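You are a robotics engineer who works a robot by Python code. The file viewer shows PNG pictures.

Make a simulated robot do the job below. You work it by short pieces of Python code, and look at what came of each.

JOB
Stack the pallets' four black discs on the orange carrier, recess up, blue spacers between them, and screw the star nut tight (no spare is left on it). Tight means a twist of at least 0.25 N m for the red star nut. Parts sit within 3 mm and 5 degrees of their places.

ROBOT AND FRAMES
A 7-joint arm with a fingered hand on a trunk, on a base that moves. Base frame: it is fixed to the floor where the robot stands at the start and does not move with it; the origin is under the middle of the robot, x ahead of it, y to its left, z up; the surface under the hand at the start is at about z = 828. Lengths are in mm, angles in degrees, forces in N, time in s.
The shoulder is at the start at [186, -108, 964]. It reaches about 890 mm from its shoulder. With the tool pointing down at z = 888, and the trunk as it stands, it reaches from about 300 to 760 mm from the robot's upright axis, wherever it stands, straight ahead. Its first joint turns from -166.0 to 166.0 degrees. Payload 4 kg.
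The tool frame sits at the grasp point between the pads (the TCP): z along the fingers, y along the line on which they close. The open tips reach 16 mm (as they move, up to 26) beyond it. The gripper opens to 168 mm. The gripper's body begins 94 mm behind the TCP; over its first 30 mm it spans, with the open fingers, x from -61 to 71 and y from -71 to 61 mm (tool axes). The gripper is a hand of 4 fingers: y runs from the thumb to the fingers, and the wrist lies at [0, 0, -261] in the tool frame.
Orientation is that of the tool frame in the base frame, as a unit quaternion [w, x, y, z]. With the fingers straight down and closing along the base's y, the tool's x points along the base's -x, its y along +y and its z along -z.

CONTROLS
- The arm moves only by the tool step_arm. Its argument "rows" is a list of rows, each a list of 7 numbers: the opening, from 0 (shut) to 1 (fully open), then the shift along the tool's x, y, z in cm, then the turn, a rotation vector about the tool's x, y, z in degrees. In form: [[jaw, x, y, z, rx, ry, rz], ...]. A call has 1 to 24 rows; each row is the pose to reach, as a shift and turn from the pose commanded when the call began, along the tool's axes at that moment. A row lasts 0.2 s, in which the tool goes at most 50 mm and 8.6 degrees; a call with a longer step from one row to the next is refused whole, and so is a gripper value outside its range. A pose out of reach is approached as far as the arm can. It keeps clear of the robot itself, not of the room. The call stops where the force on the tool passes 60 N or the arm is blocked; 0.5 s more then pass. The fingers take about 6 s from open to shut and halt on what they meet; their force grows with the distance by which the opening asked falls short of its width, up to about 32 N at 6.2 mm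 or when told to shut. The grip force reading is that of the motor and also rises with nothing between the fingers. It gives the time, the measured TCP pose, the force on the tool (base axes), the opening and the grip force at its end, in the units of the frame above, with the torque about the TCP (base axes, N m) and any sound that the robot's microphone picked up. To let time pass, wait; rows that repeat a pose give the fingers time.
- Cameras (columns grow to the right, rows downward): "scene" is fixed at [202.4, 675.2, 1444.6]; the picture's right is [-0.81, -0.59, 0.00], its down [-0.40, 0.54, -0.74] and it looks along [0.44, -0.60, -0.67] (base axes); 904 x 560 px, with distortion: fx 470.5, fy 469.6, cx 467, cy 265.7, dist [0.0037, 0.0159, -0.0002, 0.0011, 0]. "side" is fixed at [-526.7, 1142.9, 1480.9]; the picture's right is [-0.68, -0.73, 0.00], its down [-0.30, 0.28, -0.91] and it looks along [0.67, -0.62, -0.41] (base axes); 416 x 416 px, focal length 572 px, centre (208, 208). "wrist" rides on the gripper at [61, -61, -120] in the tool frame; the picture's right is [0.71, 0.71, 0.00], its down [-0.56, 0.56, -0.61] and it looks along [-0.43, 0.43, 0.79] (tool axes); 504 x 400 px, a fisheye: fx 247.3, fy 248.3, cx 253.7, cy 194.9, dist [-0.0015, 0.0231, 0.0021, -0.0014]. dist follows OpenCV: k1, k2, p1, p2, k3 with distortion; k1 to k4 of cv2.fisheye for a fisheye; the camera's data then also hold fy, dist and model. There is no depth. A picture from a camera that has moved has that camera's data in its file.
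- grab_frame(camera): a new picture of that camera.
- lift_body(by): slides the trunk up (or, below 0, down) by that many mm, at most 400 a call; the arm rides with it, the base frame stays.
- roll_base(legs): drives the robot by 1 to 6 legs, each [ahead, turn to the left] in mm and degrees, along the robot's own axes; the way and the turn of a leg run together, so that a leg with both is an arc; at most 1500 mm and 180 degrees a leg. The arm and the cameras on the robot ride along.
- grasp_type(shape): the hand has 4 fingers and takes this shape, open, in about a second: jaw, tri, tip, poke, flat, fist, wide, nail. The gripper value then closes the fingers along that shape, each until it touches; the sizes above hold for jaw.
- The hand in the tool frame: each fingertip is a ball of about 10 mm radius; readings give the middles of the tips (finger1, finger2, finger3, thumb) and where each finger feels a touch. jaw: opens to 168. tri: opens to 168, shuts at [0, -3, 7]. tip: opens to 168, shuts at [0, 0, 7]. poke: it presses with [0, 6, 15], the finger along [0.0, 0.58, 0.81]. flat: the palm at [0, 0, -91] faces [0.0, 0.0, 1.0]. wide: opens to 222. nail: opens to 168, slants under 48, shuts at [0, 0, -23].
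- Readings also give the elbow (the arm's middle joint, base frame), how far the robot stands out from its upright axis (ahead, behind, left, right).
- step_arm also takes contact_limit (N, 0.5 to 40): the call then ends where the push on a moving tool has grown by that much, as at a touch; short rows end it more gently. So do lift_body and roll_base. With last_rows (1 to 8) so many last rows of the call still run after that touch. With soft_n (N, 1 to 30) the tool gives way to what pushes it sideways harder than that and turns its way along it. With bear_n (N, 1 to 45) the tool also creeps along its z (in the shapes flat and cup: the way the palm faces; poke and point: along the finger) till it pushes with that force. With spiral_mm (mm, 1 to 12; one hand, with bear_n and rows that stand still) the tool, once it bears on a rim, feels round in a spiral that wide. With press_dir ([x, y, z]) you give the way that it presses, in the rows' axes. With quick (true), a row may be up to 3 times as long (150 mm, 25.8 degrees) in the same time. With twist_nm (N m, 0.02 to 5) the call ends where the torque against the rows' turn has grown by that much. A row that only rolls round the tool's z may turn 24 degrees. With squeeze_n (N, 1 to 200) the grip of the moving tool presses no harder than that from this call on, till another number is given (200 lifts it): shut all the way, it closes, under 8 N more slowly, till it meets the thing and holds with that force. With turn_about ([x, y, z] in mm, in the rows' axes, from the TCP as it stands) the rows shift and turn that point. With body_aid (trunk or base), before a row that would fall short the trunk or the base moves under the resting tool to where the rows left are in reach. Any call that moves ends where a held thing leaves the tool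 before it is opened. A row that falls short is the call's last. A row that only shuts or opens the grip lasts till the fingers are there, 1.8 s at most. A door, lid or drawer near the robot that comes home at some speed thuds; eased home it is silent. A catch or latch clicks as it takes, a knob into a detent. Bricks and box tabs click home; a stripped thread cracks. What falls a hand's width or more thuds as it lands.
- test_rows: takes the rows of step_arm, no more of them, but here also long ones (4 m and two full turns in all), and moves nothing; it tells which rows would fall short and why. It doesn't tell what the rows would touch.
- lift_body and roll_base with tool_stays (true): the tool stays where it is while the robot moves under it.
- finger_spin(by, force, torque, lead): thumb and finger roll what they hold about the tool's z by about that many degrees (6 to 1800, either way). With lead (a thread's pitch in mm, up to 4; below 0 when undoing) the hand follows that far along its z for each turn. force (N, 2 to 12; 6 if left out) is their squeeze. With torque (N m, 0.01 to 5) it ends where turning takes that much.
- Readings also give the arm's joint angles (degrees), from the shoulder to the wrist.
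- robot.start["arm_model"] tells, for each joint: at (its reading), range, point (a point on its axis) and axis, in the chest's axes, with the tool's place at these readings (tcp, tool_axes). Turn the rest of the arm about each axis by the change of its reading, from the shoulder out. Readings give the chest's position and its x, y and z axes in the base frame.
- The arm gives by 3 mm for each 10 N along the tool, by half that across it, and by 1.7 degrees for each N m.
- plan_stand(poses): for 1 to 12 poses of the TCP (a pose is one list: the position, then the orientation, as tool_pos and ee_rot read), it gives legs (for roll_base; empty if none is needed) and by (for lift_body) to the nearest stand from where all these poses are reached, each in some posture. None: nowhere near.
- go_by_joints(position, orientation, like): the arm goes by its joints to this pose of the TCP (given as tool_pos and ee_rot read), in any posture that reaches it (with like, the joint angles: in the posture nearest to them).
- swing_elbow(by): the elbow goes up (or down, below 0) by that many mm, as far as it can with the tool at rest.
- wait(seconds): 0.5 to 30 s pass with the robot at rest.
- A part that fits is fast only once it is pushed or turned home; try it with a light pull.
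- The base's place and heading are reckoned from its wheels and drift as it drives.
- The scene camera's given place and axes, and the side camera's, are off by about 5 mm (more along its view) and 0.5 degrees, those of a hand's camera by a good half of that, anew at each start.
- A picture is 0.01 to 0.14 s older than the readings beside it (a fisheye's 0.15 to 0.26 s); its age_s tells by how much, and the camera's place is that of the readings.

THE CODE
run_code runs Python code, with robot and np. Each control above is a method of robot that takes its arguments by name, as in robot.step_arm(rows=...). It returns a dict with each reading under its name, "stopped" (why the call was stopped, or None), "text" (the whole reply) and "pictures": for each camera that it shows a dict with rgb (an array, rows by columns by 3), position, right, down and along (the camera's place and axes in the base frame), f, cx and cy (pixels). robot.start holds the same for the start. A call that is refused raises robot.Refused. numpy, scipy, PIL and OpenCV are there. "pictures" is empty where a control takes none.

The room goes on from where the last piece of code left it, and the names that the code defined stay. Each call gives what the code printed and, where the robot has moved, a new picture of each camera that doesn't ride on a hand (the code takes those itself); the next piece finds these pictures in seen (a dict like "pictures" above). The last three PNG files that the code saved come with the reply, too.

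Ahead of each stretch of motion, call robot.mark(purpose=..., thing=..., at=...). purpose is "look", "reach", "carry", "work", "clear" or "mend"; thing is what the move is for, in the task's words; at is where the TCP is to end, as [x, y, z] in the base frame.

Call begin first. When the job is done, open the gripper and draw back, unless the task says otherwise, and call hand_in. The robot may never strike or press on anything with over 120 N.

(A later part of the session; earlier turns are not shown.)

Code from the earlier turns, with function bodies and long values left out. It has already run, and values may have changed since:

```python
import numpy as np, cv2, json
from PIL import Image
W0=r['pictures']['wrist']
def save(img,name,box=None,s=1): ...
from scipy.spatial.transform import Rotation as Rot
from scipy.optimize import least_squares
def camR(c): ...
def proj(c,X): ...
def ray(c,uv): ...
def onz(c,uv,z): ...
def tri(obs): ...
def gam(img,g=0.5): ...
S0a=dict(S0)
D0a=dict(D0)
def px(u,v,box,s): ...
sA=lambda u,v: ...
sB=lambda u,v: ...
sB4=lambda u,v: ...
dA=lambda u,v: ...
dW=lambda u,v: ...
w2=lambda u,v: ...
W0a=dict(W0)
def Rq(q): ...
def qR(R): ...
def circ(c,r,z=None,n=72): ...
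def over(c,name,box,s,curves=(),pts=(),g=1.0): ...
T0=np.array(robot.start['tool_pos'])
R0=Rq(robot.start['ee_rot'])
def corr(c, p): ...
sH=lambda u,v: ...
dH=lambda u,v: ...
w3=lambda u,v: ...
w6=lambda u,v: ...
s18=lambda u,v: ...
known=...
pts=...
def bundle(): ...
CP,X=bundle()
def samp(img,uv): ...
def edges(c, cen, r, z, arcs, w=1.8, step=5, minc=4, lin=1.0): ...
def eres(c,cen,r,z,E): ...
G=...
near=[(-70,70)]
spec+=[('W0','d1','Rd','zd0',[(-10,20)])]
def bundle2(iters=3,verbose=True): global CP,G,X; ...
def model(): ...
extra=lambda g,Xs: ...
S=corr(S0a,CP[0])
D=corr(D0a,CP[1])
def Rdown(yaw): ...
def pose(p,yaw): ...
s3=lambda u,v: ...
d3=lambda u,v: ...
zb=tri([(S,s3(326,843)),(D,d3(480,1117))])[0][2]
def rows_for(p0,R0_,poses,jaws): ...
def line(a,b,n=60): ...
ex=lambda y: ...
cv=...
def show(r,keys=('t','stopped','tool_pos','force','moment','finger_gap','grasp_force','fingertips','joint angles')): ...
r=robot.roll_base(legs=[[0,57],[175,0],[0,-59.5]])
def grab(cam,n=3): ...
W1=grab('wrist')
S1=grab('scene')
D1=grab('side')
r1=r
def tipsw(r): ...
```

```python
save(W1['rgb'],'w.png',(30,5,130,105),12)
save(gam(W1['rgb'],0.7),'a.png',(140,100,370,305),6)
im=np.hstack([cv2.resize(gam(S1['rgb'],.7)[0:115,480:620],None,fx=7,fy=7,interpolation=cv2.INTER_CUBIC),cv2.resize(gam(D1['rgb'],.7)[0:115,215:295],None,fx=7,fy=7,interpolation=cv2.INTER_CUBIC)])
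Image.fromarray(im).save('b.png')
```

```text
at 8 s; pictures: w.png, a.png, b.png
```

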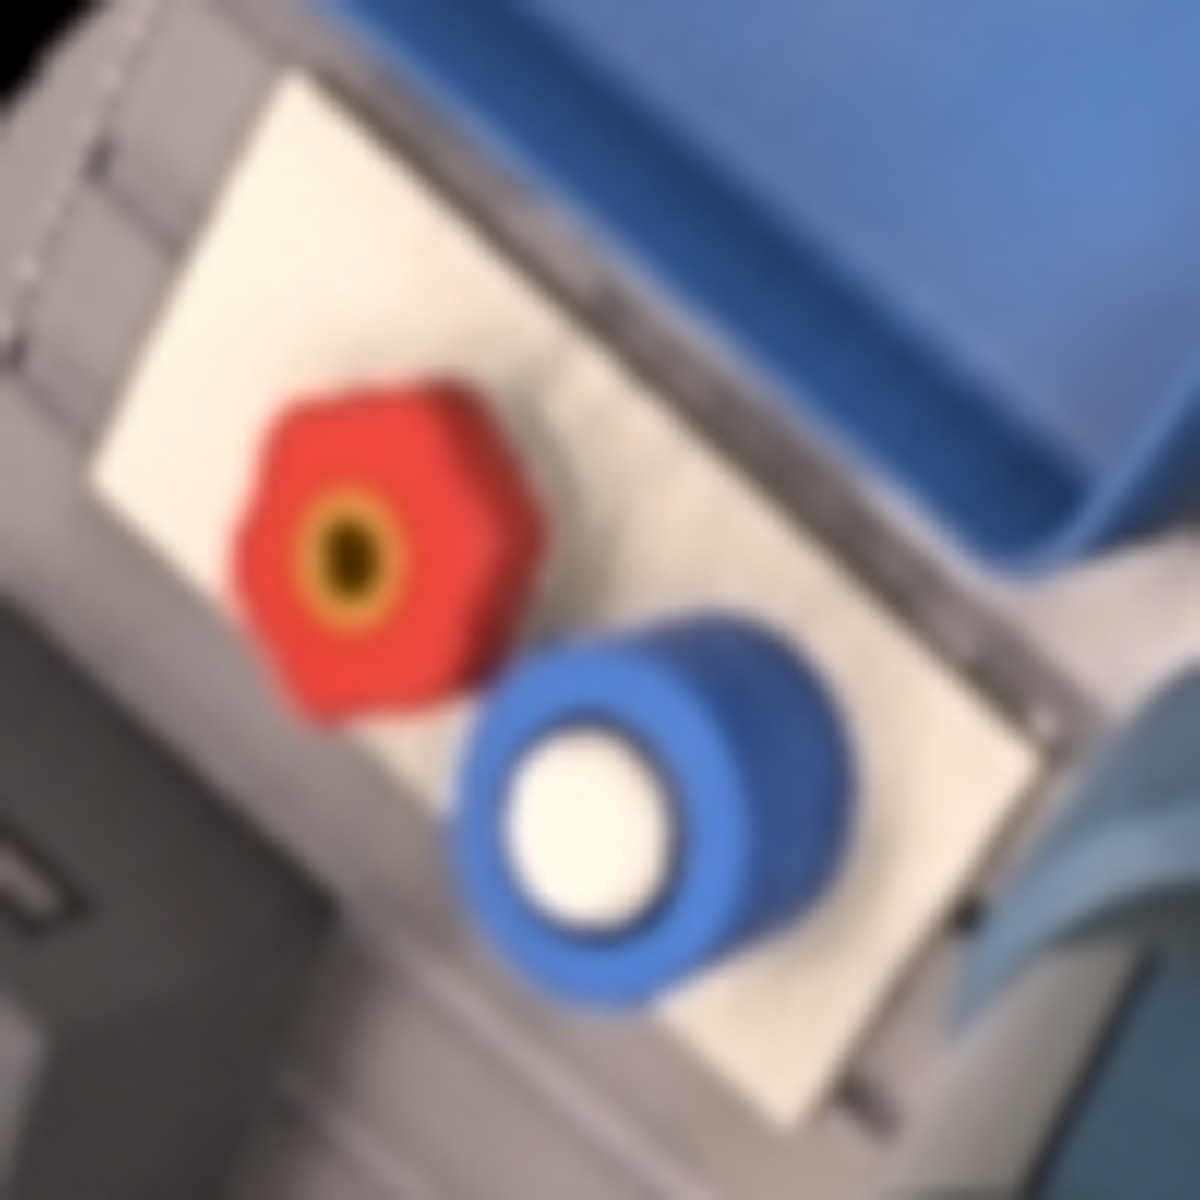

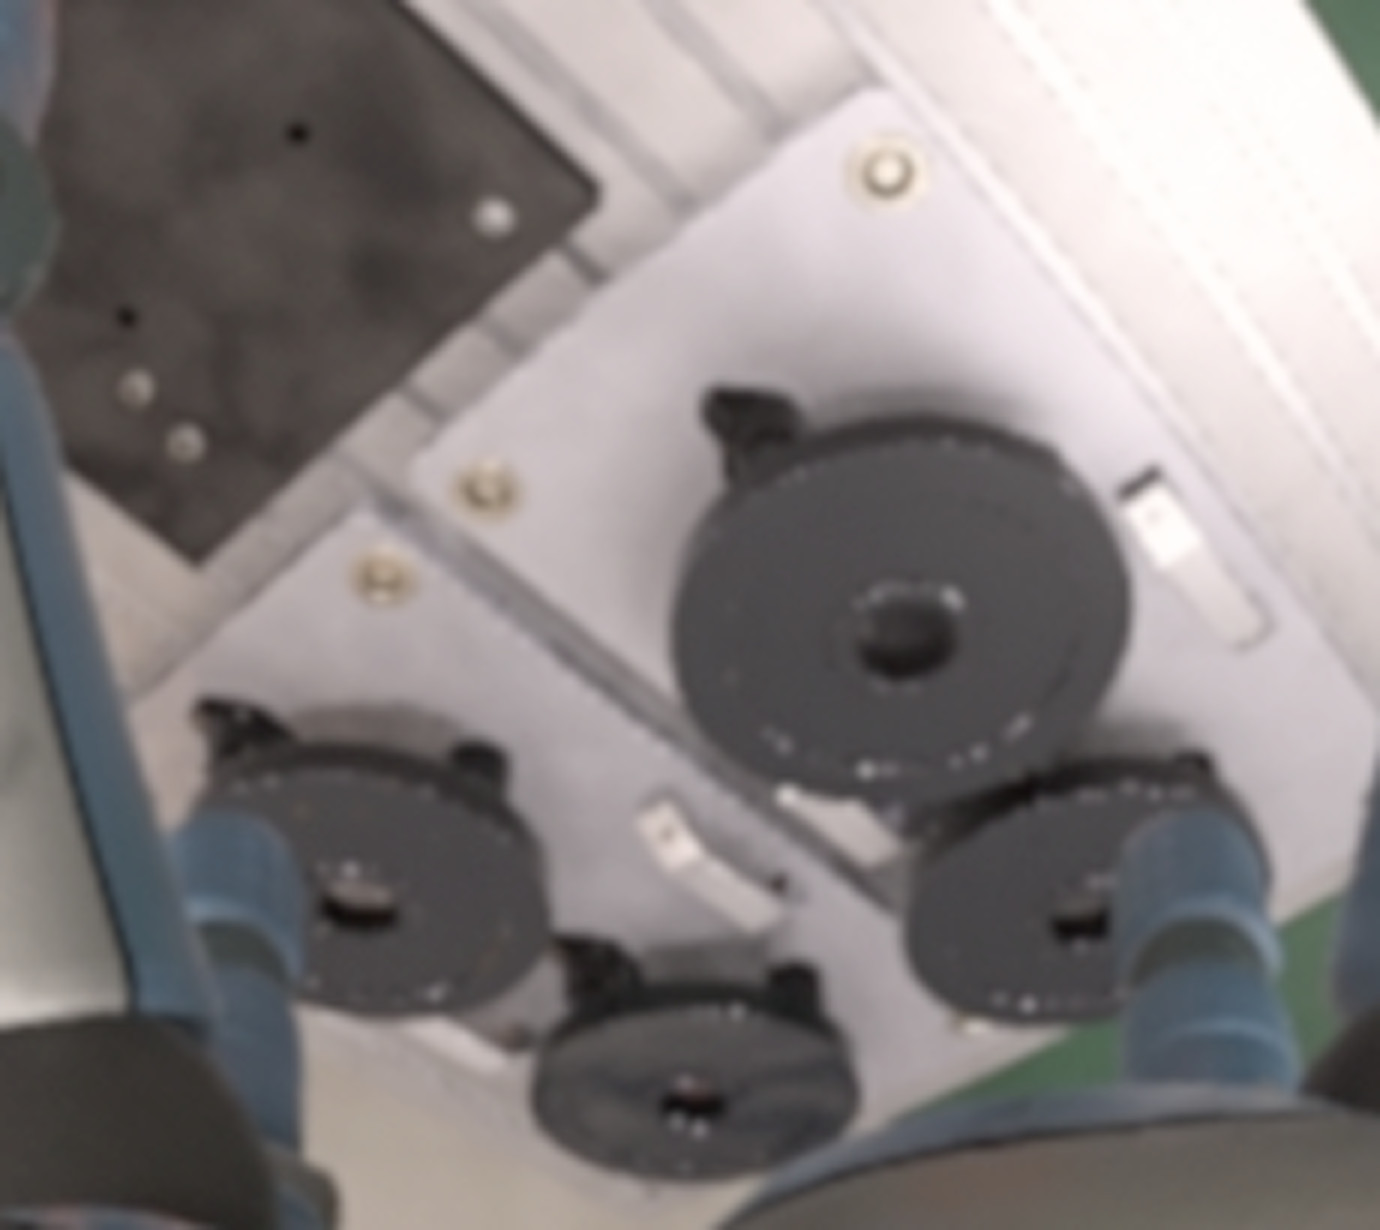

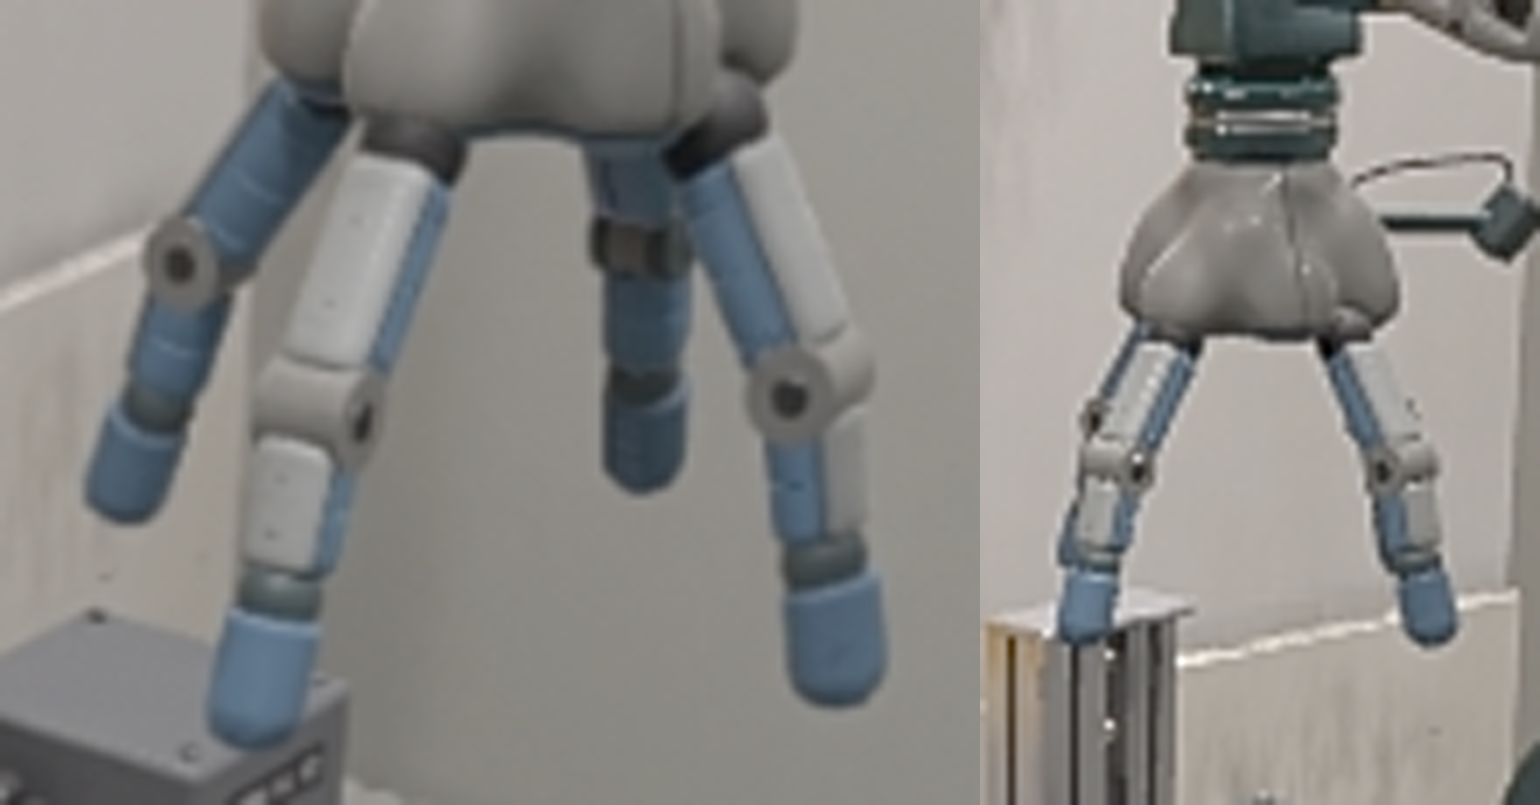

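```python
wa=lambda u,v:px(u,v,(140,100),6);wb=lambda u,v:px(u,v,(30,5),12);s7=lambda u,v:px(u,v,(480,0),7);d7=lambda u,v:px(u-980,v,(215,0),7)
for n,uv in dict(h1=wa(297,132),h3=wa(126,317),sc1=wa(493,216),sc3=wa(185,442),b1=wa(886,174),b2=wa(382,579),d1=wa(907,637),d3=wa(359,906),d4=wa(693,1102),nut=wb(351,559),peg=wb(588,829),stud=w3(712,180)).items(): pts[n]['W1']=uv
pts['k1']={'S':s18(57,632),'W1':wb(795,1131)}
pts['k2']={'S':s18(528,826),'W1':wb(1045,764)}
pts['k3']={'W0':w3(160,384),'W1':wb(87,479)}
# views: cam, camera index, stand
V={'S':(S0a,0,None),'D':(D0a,1,None),'W0':(W0a,2,0),'W1':(W1,2,1)}
NT=np.array([[93.5,0,7],[0,93.5,7],[-93.5,0,7],[0,-93.5,7]])
def nomtips(r): return [np.array(r['tool_pos'])+Rq(r['ee_rot'])@t for t in NT]
K=[(Xk,0,o) for Xk,o in known]
n1=nomtips(r1)
K+=[(n1[0],1,{'S':s7(837,659),'D':d7(1430,618)}),(n1[1],1,{'S':s7(256,700),'D':d7(1086,617)}),(n1[2],1,{'S':s7(127,482)}),(n1[3],1,{'S':s7(643,452)})]
PIV=np.array([600.,0,0])
def drift(d,Xp): return (np.array(Xp)-PIV)@Rot.from_euler('z',d[2],degrees=True).as_matrix().T+PIV+np.array([d[0],d[1],0])
def undrift(d,Xp): return (np.array(Xp)-PIV-np.array([d[0],d[1],0]))@Rot.from_euler('z',d[2],degrees=True).as_matrix()+PIV
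def driftcam(c,d):
    c=dict(c);Rz=Rot.from_euler('z',d[2],degrees=True).as_matrix()
    c['position']=drift(d,c['position'])
    for k in('right','down','along'): c[k]=Rz@c[k]
    return c
PAR={('cam',i):CP[i].copy() for i in range(3)}
PAR[('st',1)]=np.array([-4.,3,0]);PAR[('tipz',0)]=np.zeros(1)
for k in G: PAR[('g',k)]=np.array([G[k]])
for n in X: PAR[('p',n)]=X[n].copy()
def getcam(k,PAR):
    c,i,st=V[k];c=corr(c,PAR[('cam',i)]+PAR.get(('v',k),np.zeros(6)))
    return driftcam(c,PAR[('st',st)]) if st else c
def bundle3(iters=2,w0=2.0,rep=(),use_edges=True):
    global PAR,G,X
    for k,(c,i,st) in V.items():
        if i==2: PAR.setdefault(('v',k),np.zeros(6))
    for n in pts:
        if ('p',n) not in PAR: PAR[('p',n)]=tri([(getcam(k,PAR),uv) for k,uv in pts[n].items()])[0]
    keys=list(PAR);ix=np.cumsum([0]+[len(PAR[k]) for k in keys])
    un=lambda x:{k:x[ix[i]:ix[i+1]] for i,k in enumerate(keys)}
    sig=np.array([[4,4,8,.4,.4,.4]]*2+[[2.5,2.5,3,.3,.3,.3]])
    sp=spec if use_edges else [s for s in spec if s[0] in 'SD']
    for it in range(iters):
        C={k:getcam(k,PAR) for k in V};g={k[1]:v[0] for k,v in PAR.items() if k[0]=='g'}
        Es=[edges(C[v],(g[o+'x'],g[o+'y']),g[r],g[z],arcs,w=w0 if it==0 else 1.2,step=5 if g[r]>50 else 10) for v,o,r,z,arcs in sp]
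        def res(x,show=False):
            p=un(x);C={k:getcam(k,p) for k in V};g={k[1]:v[0] for k,v in p.items() if k[0]=='g'};r=[]
            for k,v in p.items():
                if k[0]=='cam': r.append(v/sig[k[1]])
                if k[0]=='v': r.append(v/np.array([.3,.3,.3,.07,.07,.07]))
                if k[0]=='st': r.append(v/np.array([20,20,3]))
            tz=p[('tipz',0)][0];r.append([tz/1.0])
            for Xk,st,o in K:
                Xk=Xk+np.array([0,0,tz])
                if st: Xk=drift(p[('st',st)],Xk)
                for k,uv in o.items(): r.append((proj(C[k],Xk)[0]-uv)/(0.8 if k[0]=='W' else 0.35))
            for n in pts:
                for k,uv in pts[n].items(): r.append((proj(C[k],p[('p',n)])[0]-uv)/0.35)
            for grp in (['b1','b2','b3','b4','b5','b6'],['sc1','sc2','sc3'],['h1','h2','h3'],['k1','k2','k3']):
                z=np.array([p[('p',n)][2] for n in grp]);r.append((z-z.mean())/0.3)
            r.append((p[('p','stud')][:2]-[g['cx'],g['cy']])/0.2)
            r.append([(p[('p','k2')][2]-g['zp0'])/0.5,(g['zb0']-828)/1.5])
            for n in ['d1','d2','d3','d4']: r.append((p[('p',n)]-[g[n+'x'],g[n+'y'],g['zd1']])/0.5)
            for (v,o,rr,z,arcs),E in zip(sp,Es):
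                e=eres(C[v],(g[o+'x'],g[o+'y']),g[rr],g[z],E);r.append(e/0.5)
                if show and v in rep and len(e): print(v,o,rr,z,len(e),np.round(np.median(e),2),np.round(np.median(abs(e)),2))
            return np.concatenate(r)
        s=least_squares(res,np.concatenate([PAR[k] for k in keys]),loss='soft_l1' if not use_edges else 'cauchy',f_scale=1.5,max_nfev=10,x_scale='jac')
        PAR=un(s.x)
    G={k[1]:v[0] for k,v in PAR.items() if k[0]=='g'};X={k[1]:v for k,v in PAR.items() if k[0]=='p'}
    for k,v in PAR.items():
        if k[0] not in 'gp': print(k,np.round(v,2))
    print({k:round(float(v),1) for k,v in G.items()});print({n:np.round(X[n],1).tolist() for n in ['stud','peg','nut','k1','b1','h1']})
    res(s.x,True)
bundle3(1,use_edges=False)
spec+=[('W1','c','Rb','zb1',[(-180,175)]),('W1','s','Rp','zp1',[(-180,175)]),('W1','s','Rp','zp0',near),('W1','d1','Rd','zd1',[(90,160),(220,270)]),('W1','d1','Rd','zd0',[(-20,25)]),('W1','d4','Rd','zd1',[(100,260)]),('W1','d1','Rh','zd1',[(110,250)])]
bundle3(2,rep=('W1',))
print('true base',drift(PAR[('st',1)],[92.7,140,0]))
over(getcam('W1',PAR),'w.png',(30,0,380,310),4,model(),g=0.7)
```

```text
('cam', 0) [ 1.16 -6.51  7.14  0.29 -0.29 -0.25]
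('cam', 1) [ 0.09  1.67  1.54 -0.07 -0.09 -0.41]
('cam', 2) [-3.09  1.85  0.67  0.16 -0.37 -0.21]
('st', 1) [-3.77  1.58  0.33]
('tipz', 0) [0.06]
('v', 'W0') [-0.21 -0.06 -0.27 -0.04  0.1   0.04]
('v', 'W1') [ 0.16  0.08  0.28  0.05 -0.17 -0.05]
{'cx': 536.0, 'cy': -88.7, 'Rb': 74.7, 'zb0': 830.4, 'zb1': 845.0, 'Rc': 29.6, 'zc': 867.0, 'Rs': 17.3, 'zs': 971.6, 'Rd': 79.3, 'zd1': 900.3, 'zd0': 881.3, 'Rh': 17.2, 'sx': 747.1, 'sy': -293.7, 'Rp': 28.4, 'zp1': 874.3, 'zp0': 840.6, 'd1x': 672.7, 'd1y': 181.6, 'd2x': 712.6, 'd2y': 356.6, 'd3x': 918.8, 'd3y': 138.4, 'd4x': 924.4, 'd4y': 339.3}
{'stud': [536.0, -88.7, 999.1], 'peg': [746.2, -292.4, 878.6], 'nut': [740.1, -359.1, 869.0], 'k1': [790.0, -249.8, 840.4], 'b1': [578.9, 71.2, 847.6], 'h1': [696.5, -68.3, 849.3]}
('cam', 0) [ 1.05 -5.97  8.3   0.25 -0.28 -0.3 ]
('cam', 1) [-0.06  2.89  4.18 -0.13 -0.09 -0.43]
('cam', 2) [-3.12  0.86  0.94  0.24 -0.34 -0.08]
('st', 1) [-3.49  1.22  0.2 ]
('tipz', 0) [-0.43]
('v', 'W0') [-0.16  0.04 -1.17 -0.05  0.02  0.01]
('v', 'W1') [ 0.12 -0.02  0.19  0.08 -0.34 -0.01]
{'cx': 536.0, 'cy': -87.8, 'Rb': 74.4, 'zb0': 831.1, 'zb1': 845.2, 'Rc': 29.7, 'zc': 867.7, 'Rs': 17.1, 'zs': 971.8, 'Rd': 79.1, 'zd1': 901.1, 'zd0': 882.4, 'Rh': 17.2, 'sx': 747.4, 'sy': -293.3, 'Rp': 28.5, 'zp1': 874.6, 'zp0': 841.2, 'd1x': 672.1, 'd1y': 182.4, 'd2x': 712.1, 'd2y': 356.8, 'd3x': 918.0, 'd3y': 139.0, 'd4x': 923.5, 'd4y': 339.4}
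{'stud': [536.0, -87.9, 998.6], 'peg': [745.9, -291.7, 878.9], 'nut': [739.9, -358.5, 869.3], 'k1': [789.6, -249.1, 840.9], 'b1': [578.7, 71.4, 848.0], 'h1': [696.3, -68.1, 849.4]}
W1 c Rb zb1 72 0.05 0.1
W1 s Rp zp1 33 0.02 0.12
W1 s Rp zp0 15 -0.2 0.2
W1 d1 Rd zd1 24 0.0 0.15
W1 d1 Rd zd0 8 -0.3 0.35
W1 d4 Rd zd1 33 -0.0 0.11
W1 d1 Rh zd1 15 -0.02 0.12
true base [ 88.71765293 139.43698588   0.        ]
at 8 s; pictures: w.png
```

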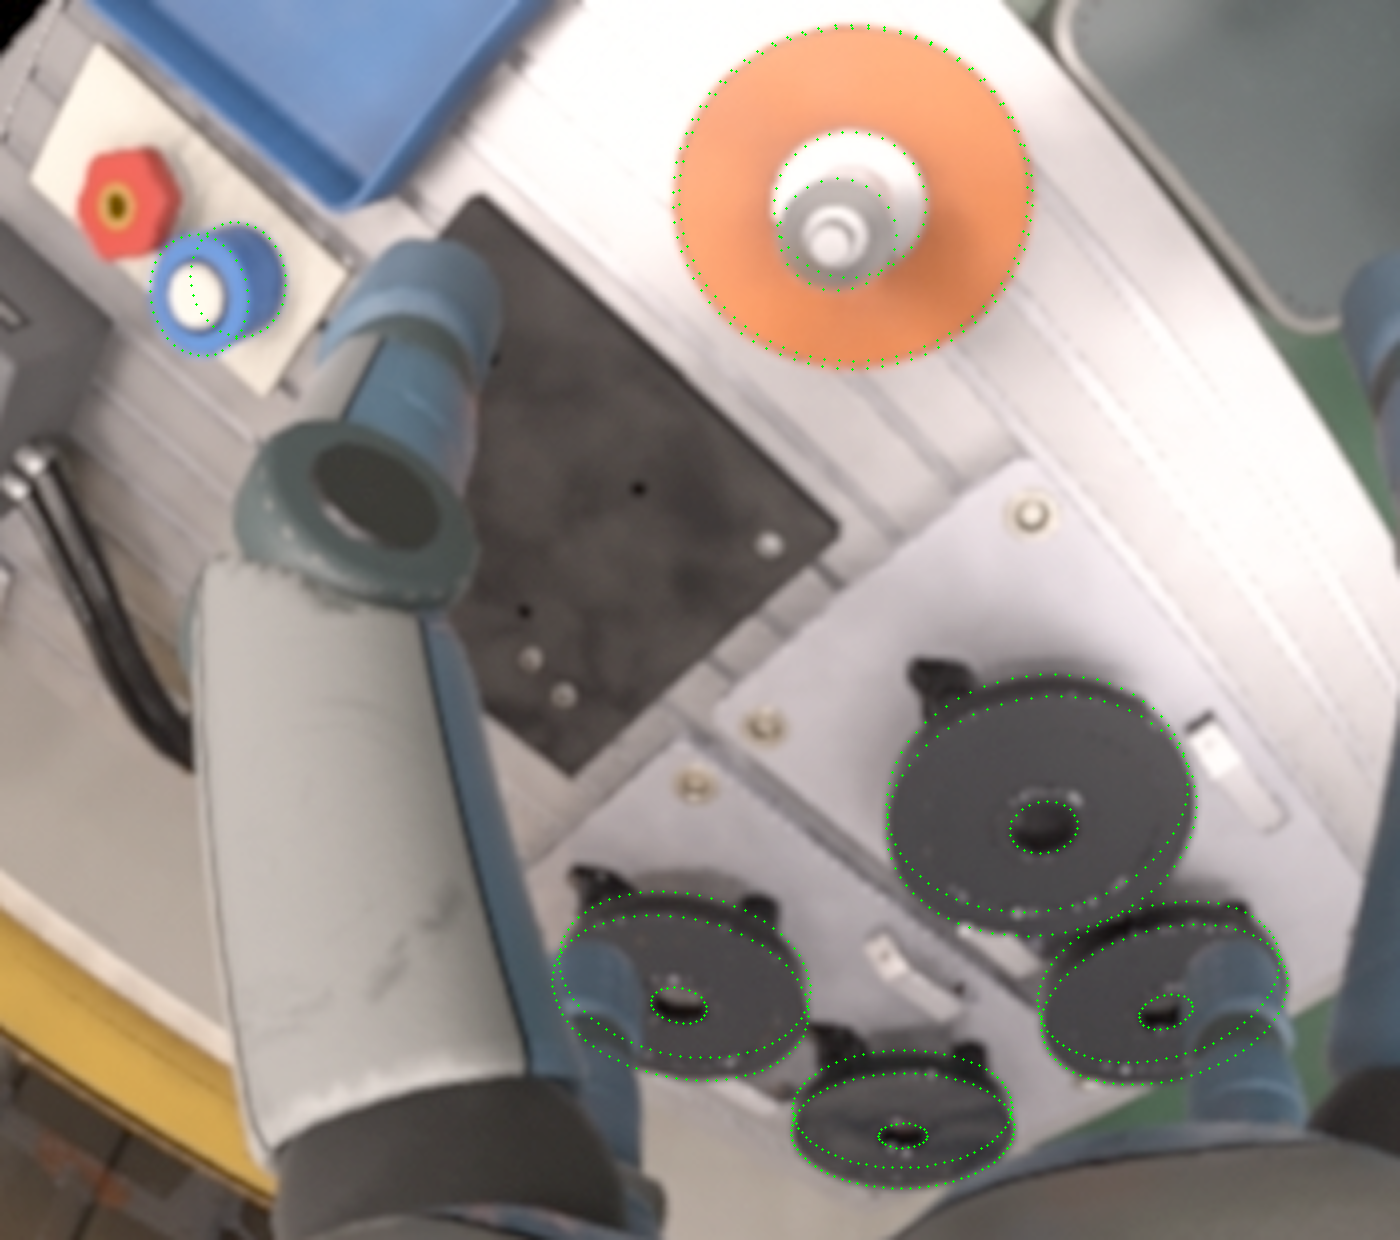

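```python
robot.mark(purpose='reach',thing='black discs on the pallets',at=[638,-63,1154])
r=robot.roll_base(legs=[[85,-2.8]]);show(r);last=r;r2=r
W2=grab('wrist');S2=grab('scene');D2=grab('side')
V['W2']=(W2,2,2);PAR[('st',2)]=PAR[('st',1)].copy()
over(getcam('W2',PAR),'w.png',(30,0,380,310),4,model(),g=0.7)
im=np.hstack([cv2.resize(gam(S2['rgb'],.7)[0:115,450:590],None,fx=7,fy=7,interpolation=cv2.INTER_CUBIC),cv2.resize(gam(D2['rgb'],.7)[0:115,200:280],None,fx=7,fy=7,interpolation=cv2.INTER_CUBIC)])
Image.fromarray(im).save('b.png')
```

```text
t: 9.4
tool_pos: [640.8, -61.0, 1154.2]
ee_rot: [0.0, 0.021, 1.0, -0.001]
force: [-0.2, -0.6, -0.3]
moment: [-0.02, -0.02, 0.0]
finger_gap: 167.7
grasp_force: 0.1
shape: jaw
fingertips: [[93.5, 0.2, 7.0], [0.7, 92.7, 6.7], [-93.6, -0.6, 7.1], [-0.2, -93.0, 7.1]]
joint angles: [40.5, -26.0, -6.0, 94.0, 0.0, 92.0, -104.5]
elbow: [367.1, 20.4, 1368.3]
trunk travel left (down, up): [-588.0, 2.0]
robot x, y, heading: [178.8, 138.8, -2.0]
stands out: [575.0, 255.0, 267.0, 286.0]
chest position: [178.4, 138.5, 1104.4]
chest axes: [[0.9991, -0.0417, 0.0003], [0.0417, 0.9991, 0.0], [-0.0003, 0.0, 1.0]]
at 9 s; pictures: scene, side, w.png, b.png
```

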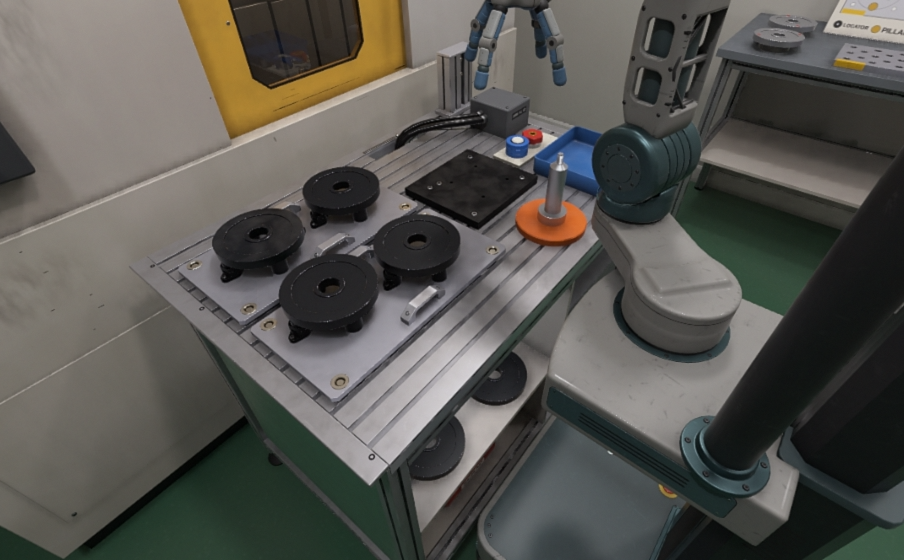

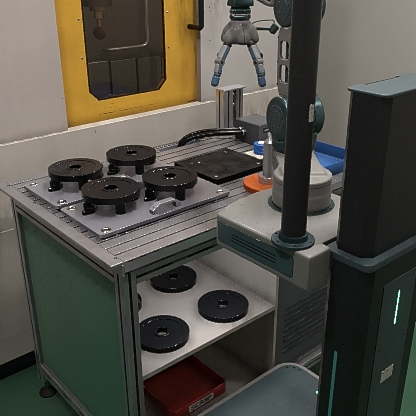

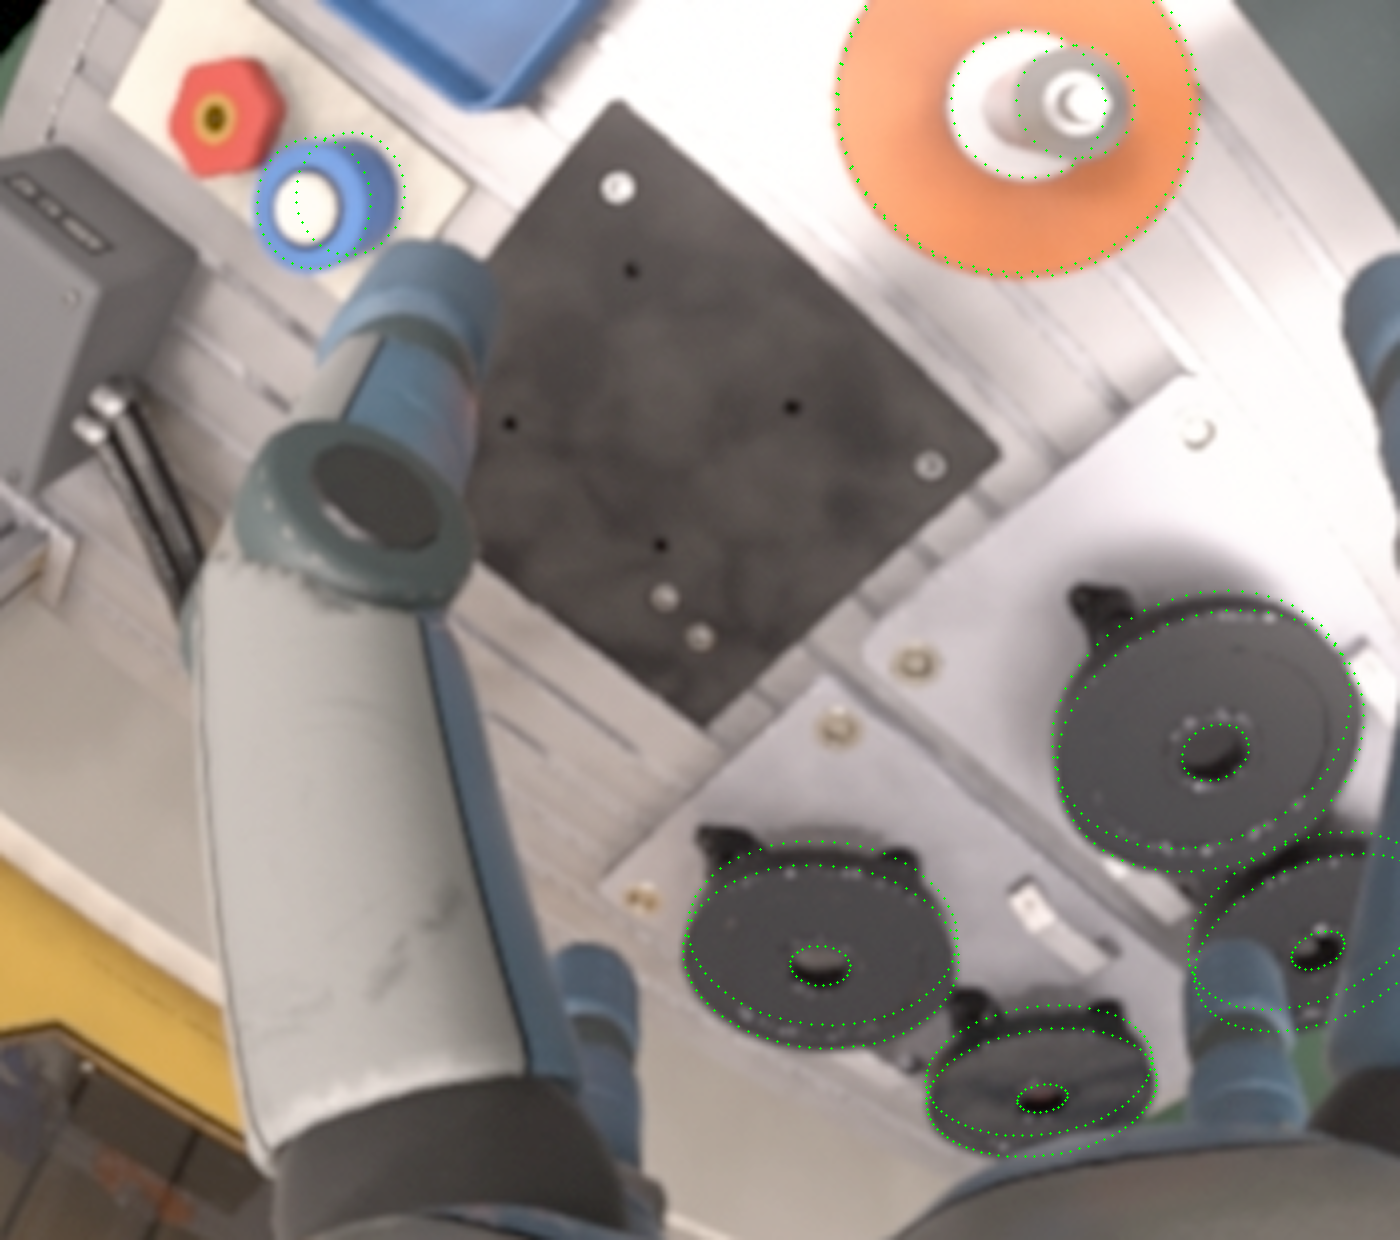

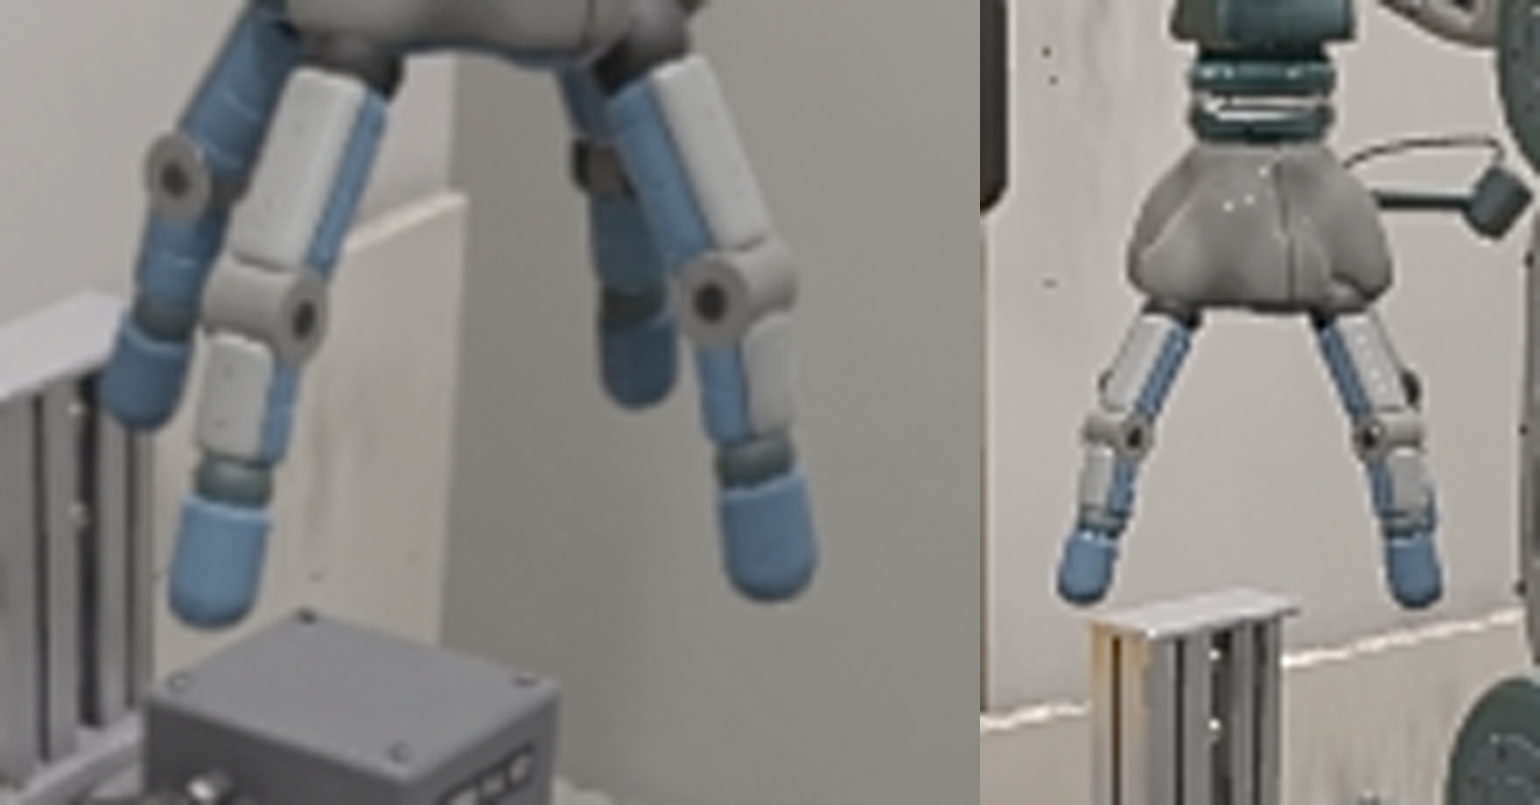

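```python
w4=lambda u,v:px(u,v,(30,0),4);s7=lambda u,v:px(u,v,(450,0),7);d7=lambda u,v:px(u-980,v,(200,0),7)
for n,uv in dict(h1=w4(792,407),h2=w4(631,270),h3=w4(660,545),sc1=w4(930,465),sc2=w4(618,187),sc3=w4(699,637),b1=w4(1197,431),b2=w4(838,729),nut=w4(214,118),peg=w4(305,209)).items(): pts[n]['W2']=uv
n2=nomtips(r2)
K+=[(n2[0],2,{'S':s7(770,558),'D':d7(1416,581)}),(n2[1],2,{'S':s7(213,586),'D':d7(1084,578)}),(n2[2],2,{'S':s7(141,393)}),(n2[3],2,{'S':s7(638,371)})]
spec+=[('W2','c','Rb','zb1',[(-180,175)]),('W2','s','Rp','zp1',[(-180,175)]),('W2','s','Rp','zp0',[(-70,20)]),('W2','d1','Rd','zd1',[(90,160),(220,270)]),('W2','d3','Rd','zd1',[(90,270)]),('W2','d1','Rh','zd1',[(110,250)])]
PAR[('intr',2)]=np.zeros(4)
def getcam(k,PAR):
    c,i,st=V[k];return fixcam(c,i,st,PAR,PAR.get(('v',k),np.zeros(6)))
def fixcam(c,i,st,PAR,dv=0):
    c=corr(c,PAR[('cam',i)]+dv)
    if ('intr',i) in PAR:
        a=PAR[('intr',i)];c['f']*=1+a[0]/100;c['fy']*=1+a[0]/100;c['cx']+=a[1];c['cy']+=a[2];c['dist']=c['dist']+np.array([a[3]/100,0,0,0,0])[:len(c['dist'])]
    return driftcam(c,PAR[('st',st)]) if st else c
_e=edges
def edges(c,*a,**k):
    A,q,n=_e(c,*a,**k);h,w=c['rgb'].shape[:2]
    ok=(q[:,0]>2)&(q[:,1]>2)&(q[:,0]<w-3)&(q[:,1]<h-3);return A[ok],q[ok],n[ok]
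bundle3(1,use_edges=False)
bundle3(2,rep=('W2',))
```

```text
('cam', 0) [ 1.55 -3.63  7.34  0.14 -0.25 -0.25]
('cam', 1) [-0.04  4.84  1.45 -0.16 -0.09 -0.39]
('cam', 2) [-2.87  1.56  0.86  0.14  0.15 -0.12]
('st', 1) [-4.17  2.27  0.38]
('tipz', 0) [-0.54]
('v', 'W0') [-0.12  0.   -0.26 -0.01  0.06  0.04]
('v', 'W1') [ 0.2   0.22  0.11  0.07 -0.13 -0.04]
('st', 2) [-4.87  2.1   0.11]
('intr', 2) [-0.12 -1.54  0.23  0.52]
('v', 'W2') [-0.1  -0.2   0.14 -0.05  0.04 -0.01]
{'cx': 536.2, 'cy': -88.7, 'Rb': 74.8, 'zb0': 829.7, 'zb1': 844.3, 'Rc': 29.6, 'zc': 866.4, 'Rs': 17.4, 'zs': 970.9, 'Rd': 79.4, 'zd1': 899.5, 'zd0': 880.3, 'Rh': 17.1, 'sx': 748.2, 'sy': -295.0, 'Rp': 28.5, 'zp1': 873.8, 'zp0': 840.0, 'd1x': 672.9, 'd1y': 181.8, 'd2x': 712.5, 'd2y': 357.0, 'd3x': 919.8, 'd3y': 138.2, 'd4x': 924.8, 'd4y': 339.6}
{'stud': [536.2, -88.7, 998.4], 'peg': [747.0, -293.2, 878.1], 'nut': [740.9, -359.6, 868.6], 'k1': [791.0, -250.6, 839.8], 'b1': [579.0, 71.1, 846.7], 'h1': [697.1, -68.7, 848.6]}
('cam', 0) [ 1.53 -5.49  7.43  0.22 -0.24 -0.32]
('cam', 1) [ 0.02  3.74  2.56 -0.16 -0.08 -0.45]
('cam', 2) [-3.01  1.54  4.95  0.08 -0.09 -0.13]
('st', 1) [-4.2   1.81  0.35]
('tipz', 0) [-0.35]
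('v', 'W0') [-0.13  0.05 -3.3  -0.01  0.04  0.02]
('v', 'W1') [ 0.22  0.11 -0.14  0.13 -0.17 -0.01]
('st', 2) [-4.54  1.4   0.15]
('intr', 2) [-0.78 -0.76  0.01  0.04]
('v', 'W2') [-0.09 -0.14  0.33 -0.04  0.01 -0.02]
{'cx': 536.2, 'cy': -88.2, 'Rb': 74.6, 'zb0': 830.7, 'zb1': 845.0, 'Rc': 29.8, 'zc': 867.4, 'Rs': 17.0, 'zs': 971.7, 'Rd': 79.2, 'zd1': 900.9, 'zd0': 882.0, 'Rh': 17.0, 'sx': 748.6, 'sy': -295.4, 'Rp': 28.6, 'zp1': 873.8, 'zp0': 840.4, 'd1x': 672.5, 'd1y': 182.1, 'd2x': 712.6, 'd2y': 356.9, 'd3x': 919.2, 'd3y': 138.5, 'd4x': 924.6, 'd4y': 339.4}
{'stud': [536.2, -88.3, 998.7], 'peg': [747.6, -294.2, 877.7], 'nut': [741.7, -361.6, 868.1], 'k1': [791.0, -251.1, 840.1], 'b1': [578.8, 71.0, 847.6], 'h1': [697.1, -68.7, 848.9]}
W2 c Rb zb1 50 0.04 0.11
W2 s Rp zp1 33 -0.08 0.12
W2 s Rp zp0 10 -0.1 0.1
W2 d1 Rd zd1 24 0.09 0.1
W2 d3 Rd zd1 36 0.08 0.1
W2 d1 Rh zd1 15 -0.33 0.33
at 9 s; pictures: none, as the robot has not moved
```

```python
for c,r in ((W0,robot.start),(W1,r1),(W2,r2)):
    R=Rq(r['ee_rot']);print(np.round(R.T@(c['position']-r['tool_pos']),2),np.round(R.T@c['along'],4),np.round(R.T@c['right'],4))
def rb(n,z=0): return undrift(PAR[('st',2)],[G[n+'x'],G[n+'y'],z])
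G['nx'],G['ny']=X['nut'][:2]
for n in ['c','s','n','d1','d2','d3','d4']: print(n,np.round(rb(n),1))
p=np.array(r2['tool_pos']);R=Rq(r2['ee_rot'])
for n,zs in (('d1',[900]),('d2',[900]),('d3',[900,960]),('d4',[900,940]),('s',[877,930]),('n',[865,900]),('c',[905,1040])):
    for z in zs:
        print(n,z,robot.test_rows(rows=rows_for(p,R,[(rb(n,z),Rdown(0))],[1]))['text'].split('\n')[0])
```

```text
[  61.24  -62.9  -117.58] [-0.4358  0.4346  0.7881] [0.7078 0.7064 0.0016]
[  61.37  -63.78 -120.78] [-0.4368  0.4322  0.7888] [0.706  0.7082 0.0029]
[  61.07  -63.96 -121.07] [-0.4336  0.4372  0.7878] [ 0.7074  0.7068 -0.0028]
c [540.5 -89.5   0. ]
s [ 752.3 -297.2    0. ]
n [ 745.3 -363.4    0. ]
d1 [677.5 180.5   0. ]
d2 [718.1 355.2   0. ]
d3 [924.1 136.2   0. ]
d4 [930.1 337.1   0. ]
d1 900 every row is in reach
d2 900 every row is in reach
d3 900 every row is in reach
d3 960 every row is in reach
d4 900 would fall short: row 1 (row 1: the arm can't take that pose from this posture; short by 4.0 mm and 0.0 degrees; no clear posture reaches the last pose from here; it does with the base 100.0 mm ahead and 0.0 to the left; it does with the tool turned by [11.0, -11.0, 0.0] degrees about the base axes; with body_aid the robot looks for a place from which the rows are in reach)
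d4 940 would fall short: row 1 (row 1: the arm can't take that pose from this posture; short by 12.0 mm and 0.0 degrees; no clear posture reaches the last pose from here; it does with the base 100.0 mm ahead and 0.0 to the left; it does with the tool turned by [11.0, -11.0, 0.0] degrees about the base axes; with body_aid the robot looks for a place from which the rows are in reach)
s 877 every row is in reach
s 930 every row is in reach
n 865 every row is in reach
n 900 every row is in reach
c 905 every row is in reach
c 1040 every row is in reach
at 9 s; pictures: scene, side
```

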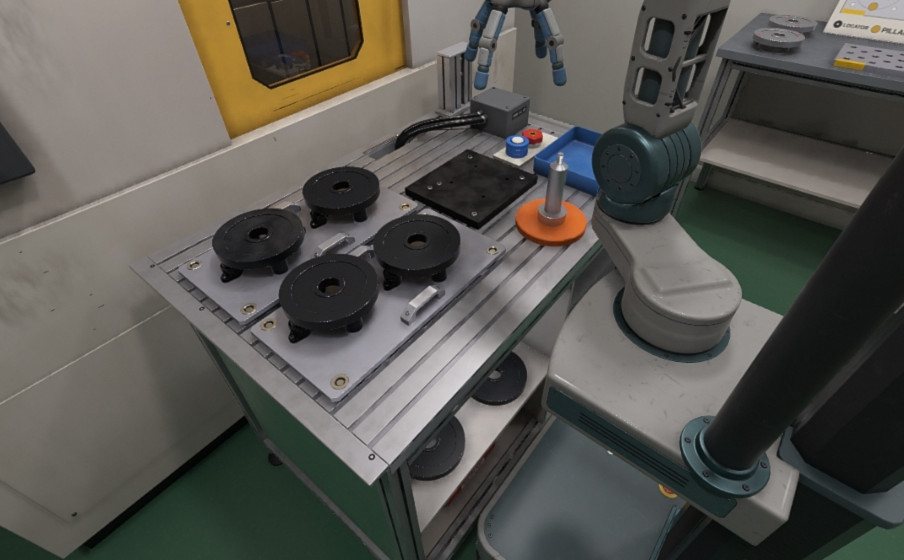

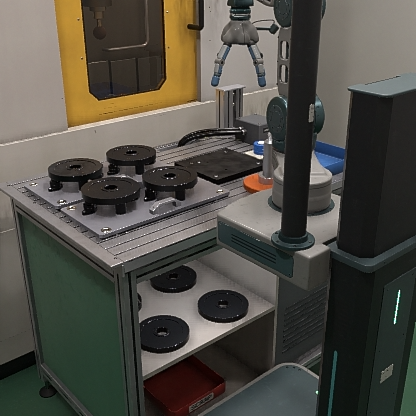

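```python
from scipy.spatial.transform import Slerp
from scipy.ndimage import gaussian_filter1d
cmd={'p':np.array([640.6,-61.2,1154.2]),'R':Rdown(-2.4),'j':1.0}
LOG=[]
def path(wps,R1=None,jaw=None,vmax=45,acc=14,rad=40,vend=0,rotfrac=(0,1),jawfrac=(0,1),nmin=1):
    P=[cmd['p']]+[np.array(w,float) for w in wps]
    d=[P[0]]
    for i in range(1,len(P)-1):
        a,b,c=P[i-1],P[i],P[i+1];la=np.linalg.norm(a-b);lc=np.linalg.norm(c-b)
        rr=rad[i-1] if hasattr(rad,'__len__') else rad
        ra,rc=rr if hasattr(rr,'__len__') else (rr,rr)
        u=b+(a-b)/la*min(ra,la*(1 if i==1 else .5));v=b+(c-b)/lc*min(rc,lc*(1 if i==len(P)-2 else .5))
        for t in np.linspace(0,1,15): d.append((1-t)**2*u+2*t*(1-t)*b+t*t*v)
    d.append(P[-1]);d=np.array(d);s=np.r_[0,np.cumsum(np.linalg.norm(np.diff(d,axis=0),axis=1))];L=s[-1]
    R1=cmd['R'] if R1 is None else R1;rv=Rot.from_matrix(cmd['R'].T@R1).as_rotvec();ang=np.degrees(np.linalg.norm(rv))
    n=max(nmin,int(np.ceil(ang/7.5/(rotfrac[1]-rotfrac[0]))))
    while True:
        k=np.arange(n);v=np.minimum(vmax,np.minimum(acc*(k+.7),vend+acc*(n-k-.3)))
        if v.sum()>=L: break
        n+=1
    f=np.cumsum(v)/v.sum();jaw=cmd['j'] if jaw is None else jaw
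    out=[];js=[]
    for i,fi in enumerate(f):
        t=(i+1)/n;cl=lambda fr:np.clip((t-fr[0])/(fr[1]-fr[0]),0,1)
        out.append((np.array([np.interp(fi*L,s,d[:,k]) for k in range(3)]),cmd['R']@Rot.from_rotvec(rv*cl(rotfrac)).as_matrix()))
        js.append(cmd['j']+(jaw-cmd['j'])*cl(jawfrac))
    return out,js
def run(poses,js,quiet=False,**kw):
    global last
    assert len(poses)<=24,len(poses)
    rows=rows_for(cmd['p'],cmd['R'],poses,np.clip(js,0,1))
    r=robot.step_arm(rows=rows,**kw);last=r
    cmd['p'],cmd['R']=poses[-1][0].copy(),poses[-1][1].copy();cmd['j']=js[-1]
    if r['stopped'] or kw.get('bear_n') or kw.get('soft_n'):
        print('STOPPED' ,r['stopped']);cmd['p']=np.array(r['tool_pos'],float)
    e=np.array(r['tool_pos'])-cmd['p'];er=Rot.from_matrix(Rq(r['ee_rot'])@cmd['R'].T).as_rotvec(degrees=True)
    LOG.append((cmd['p'].copy(),cmd['R'].copy(),r))
    if not quiet: print('\n'.join(l for l in r['text'].split('\n') if not l.startswith(('stands','chest axes','robot x','shape','trunk'))))
    print('   cmd',np.round(cmd['p'],1),'err',np.round(e,1),np.round(er,2),'F',r['force'])
    return r
def go(wps,R1=None,jaw=None,kw={},quiet=False,**k):
    ps,js=path(wps,R1,jaw,**k);return run(ps,js,quiet=quiet,**kw)
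def test(wps,R1=None,jaw=None,**k):
    ps,js=path(wps,R1,jaw,**k);print(len(ps),robot.test_rows(rows=rows_for(cmd['p'],cmd['R'],ps,js))['text'].split('\n')[0])
YAW=-54
d=rb('d1')
robot.mark(purpose='reach',thing='first black disc',at=[d[0],d[1],903])
wps=[(d[0],d[1],1010),(d[0],d[1],940)]
test(wps,Rdown(YAW),rad=[(100,60)])
r=go(wps,Rdown(YAW),rad=[(100,60)]);r3=r
W3=grab('wrist');S3=grab('scene');D3=grab('side')
V['W3']=(W3,2,2)
over(getcam('W3',PAR),'w.png',(0,0,504,400),3,model(),g=0.6)
over(fixcam(S3,0,None,PAR),'a.png',(330,110,510,300),6,model(),pts=[drift(PAR[('st',2)],t) for t in nomtips(r)],g=0.6)
```

```text
11 every row is in reach
t: 12.1
tool_pos: [677.0, 180.0, 938.5]
ee_rot: [0.0, 0.457, 0.89, 0.0]
force: [0.2, 0.2, -0.3]
moment: [-0.03, 0.0, 0.0]
finger_gap: 167.7
grasp_force: 0.0
fingertips: [[93.5, 0.2, 7.0], [0.7, 92.7, 6.7], [-93.6, -0.6, 7.1], [-0.2, -93.0, 7.1]]
joint angles: [6.8, -23.5, 2.4, 129.9, -0.1, 47.6, -21.5]
elbow: [448.2, 121.0, 1364.9]
joints allow a turn about the tool's z of: [210.0, -160.0]
chest position: [178.3, 138.5, 1104.4]
   cmd [677.5 180.5 940. ] err [-0.5 -0.5 -1.5] [ 0.    0.   -0.36] F [0.2, 0.2, -0.3]
at 12 s; pictures: scene, side, w.png, a.png
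```

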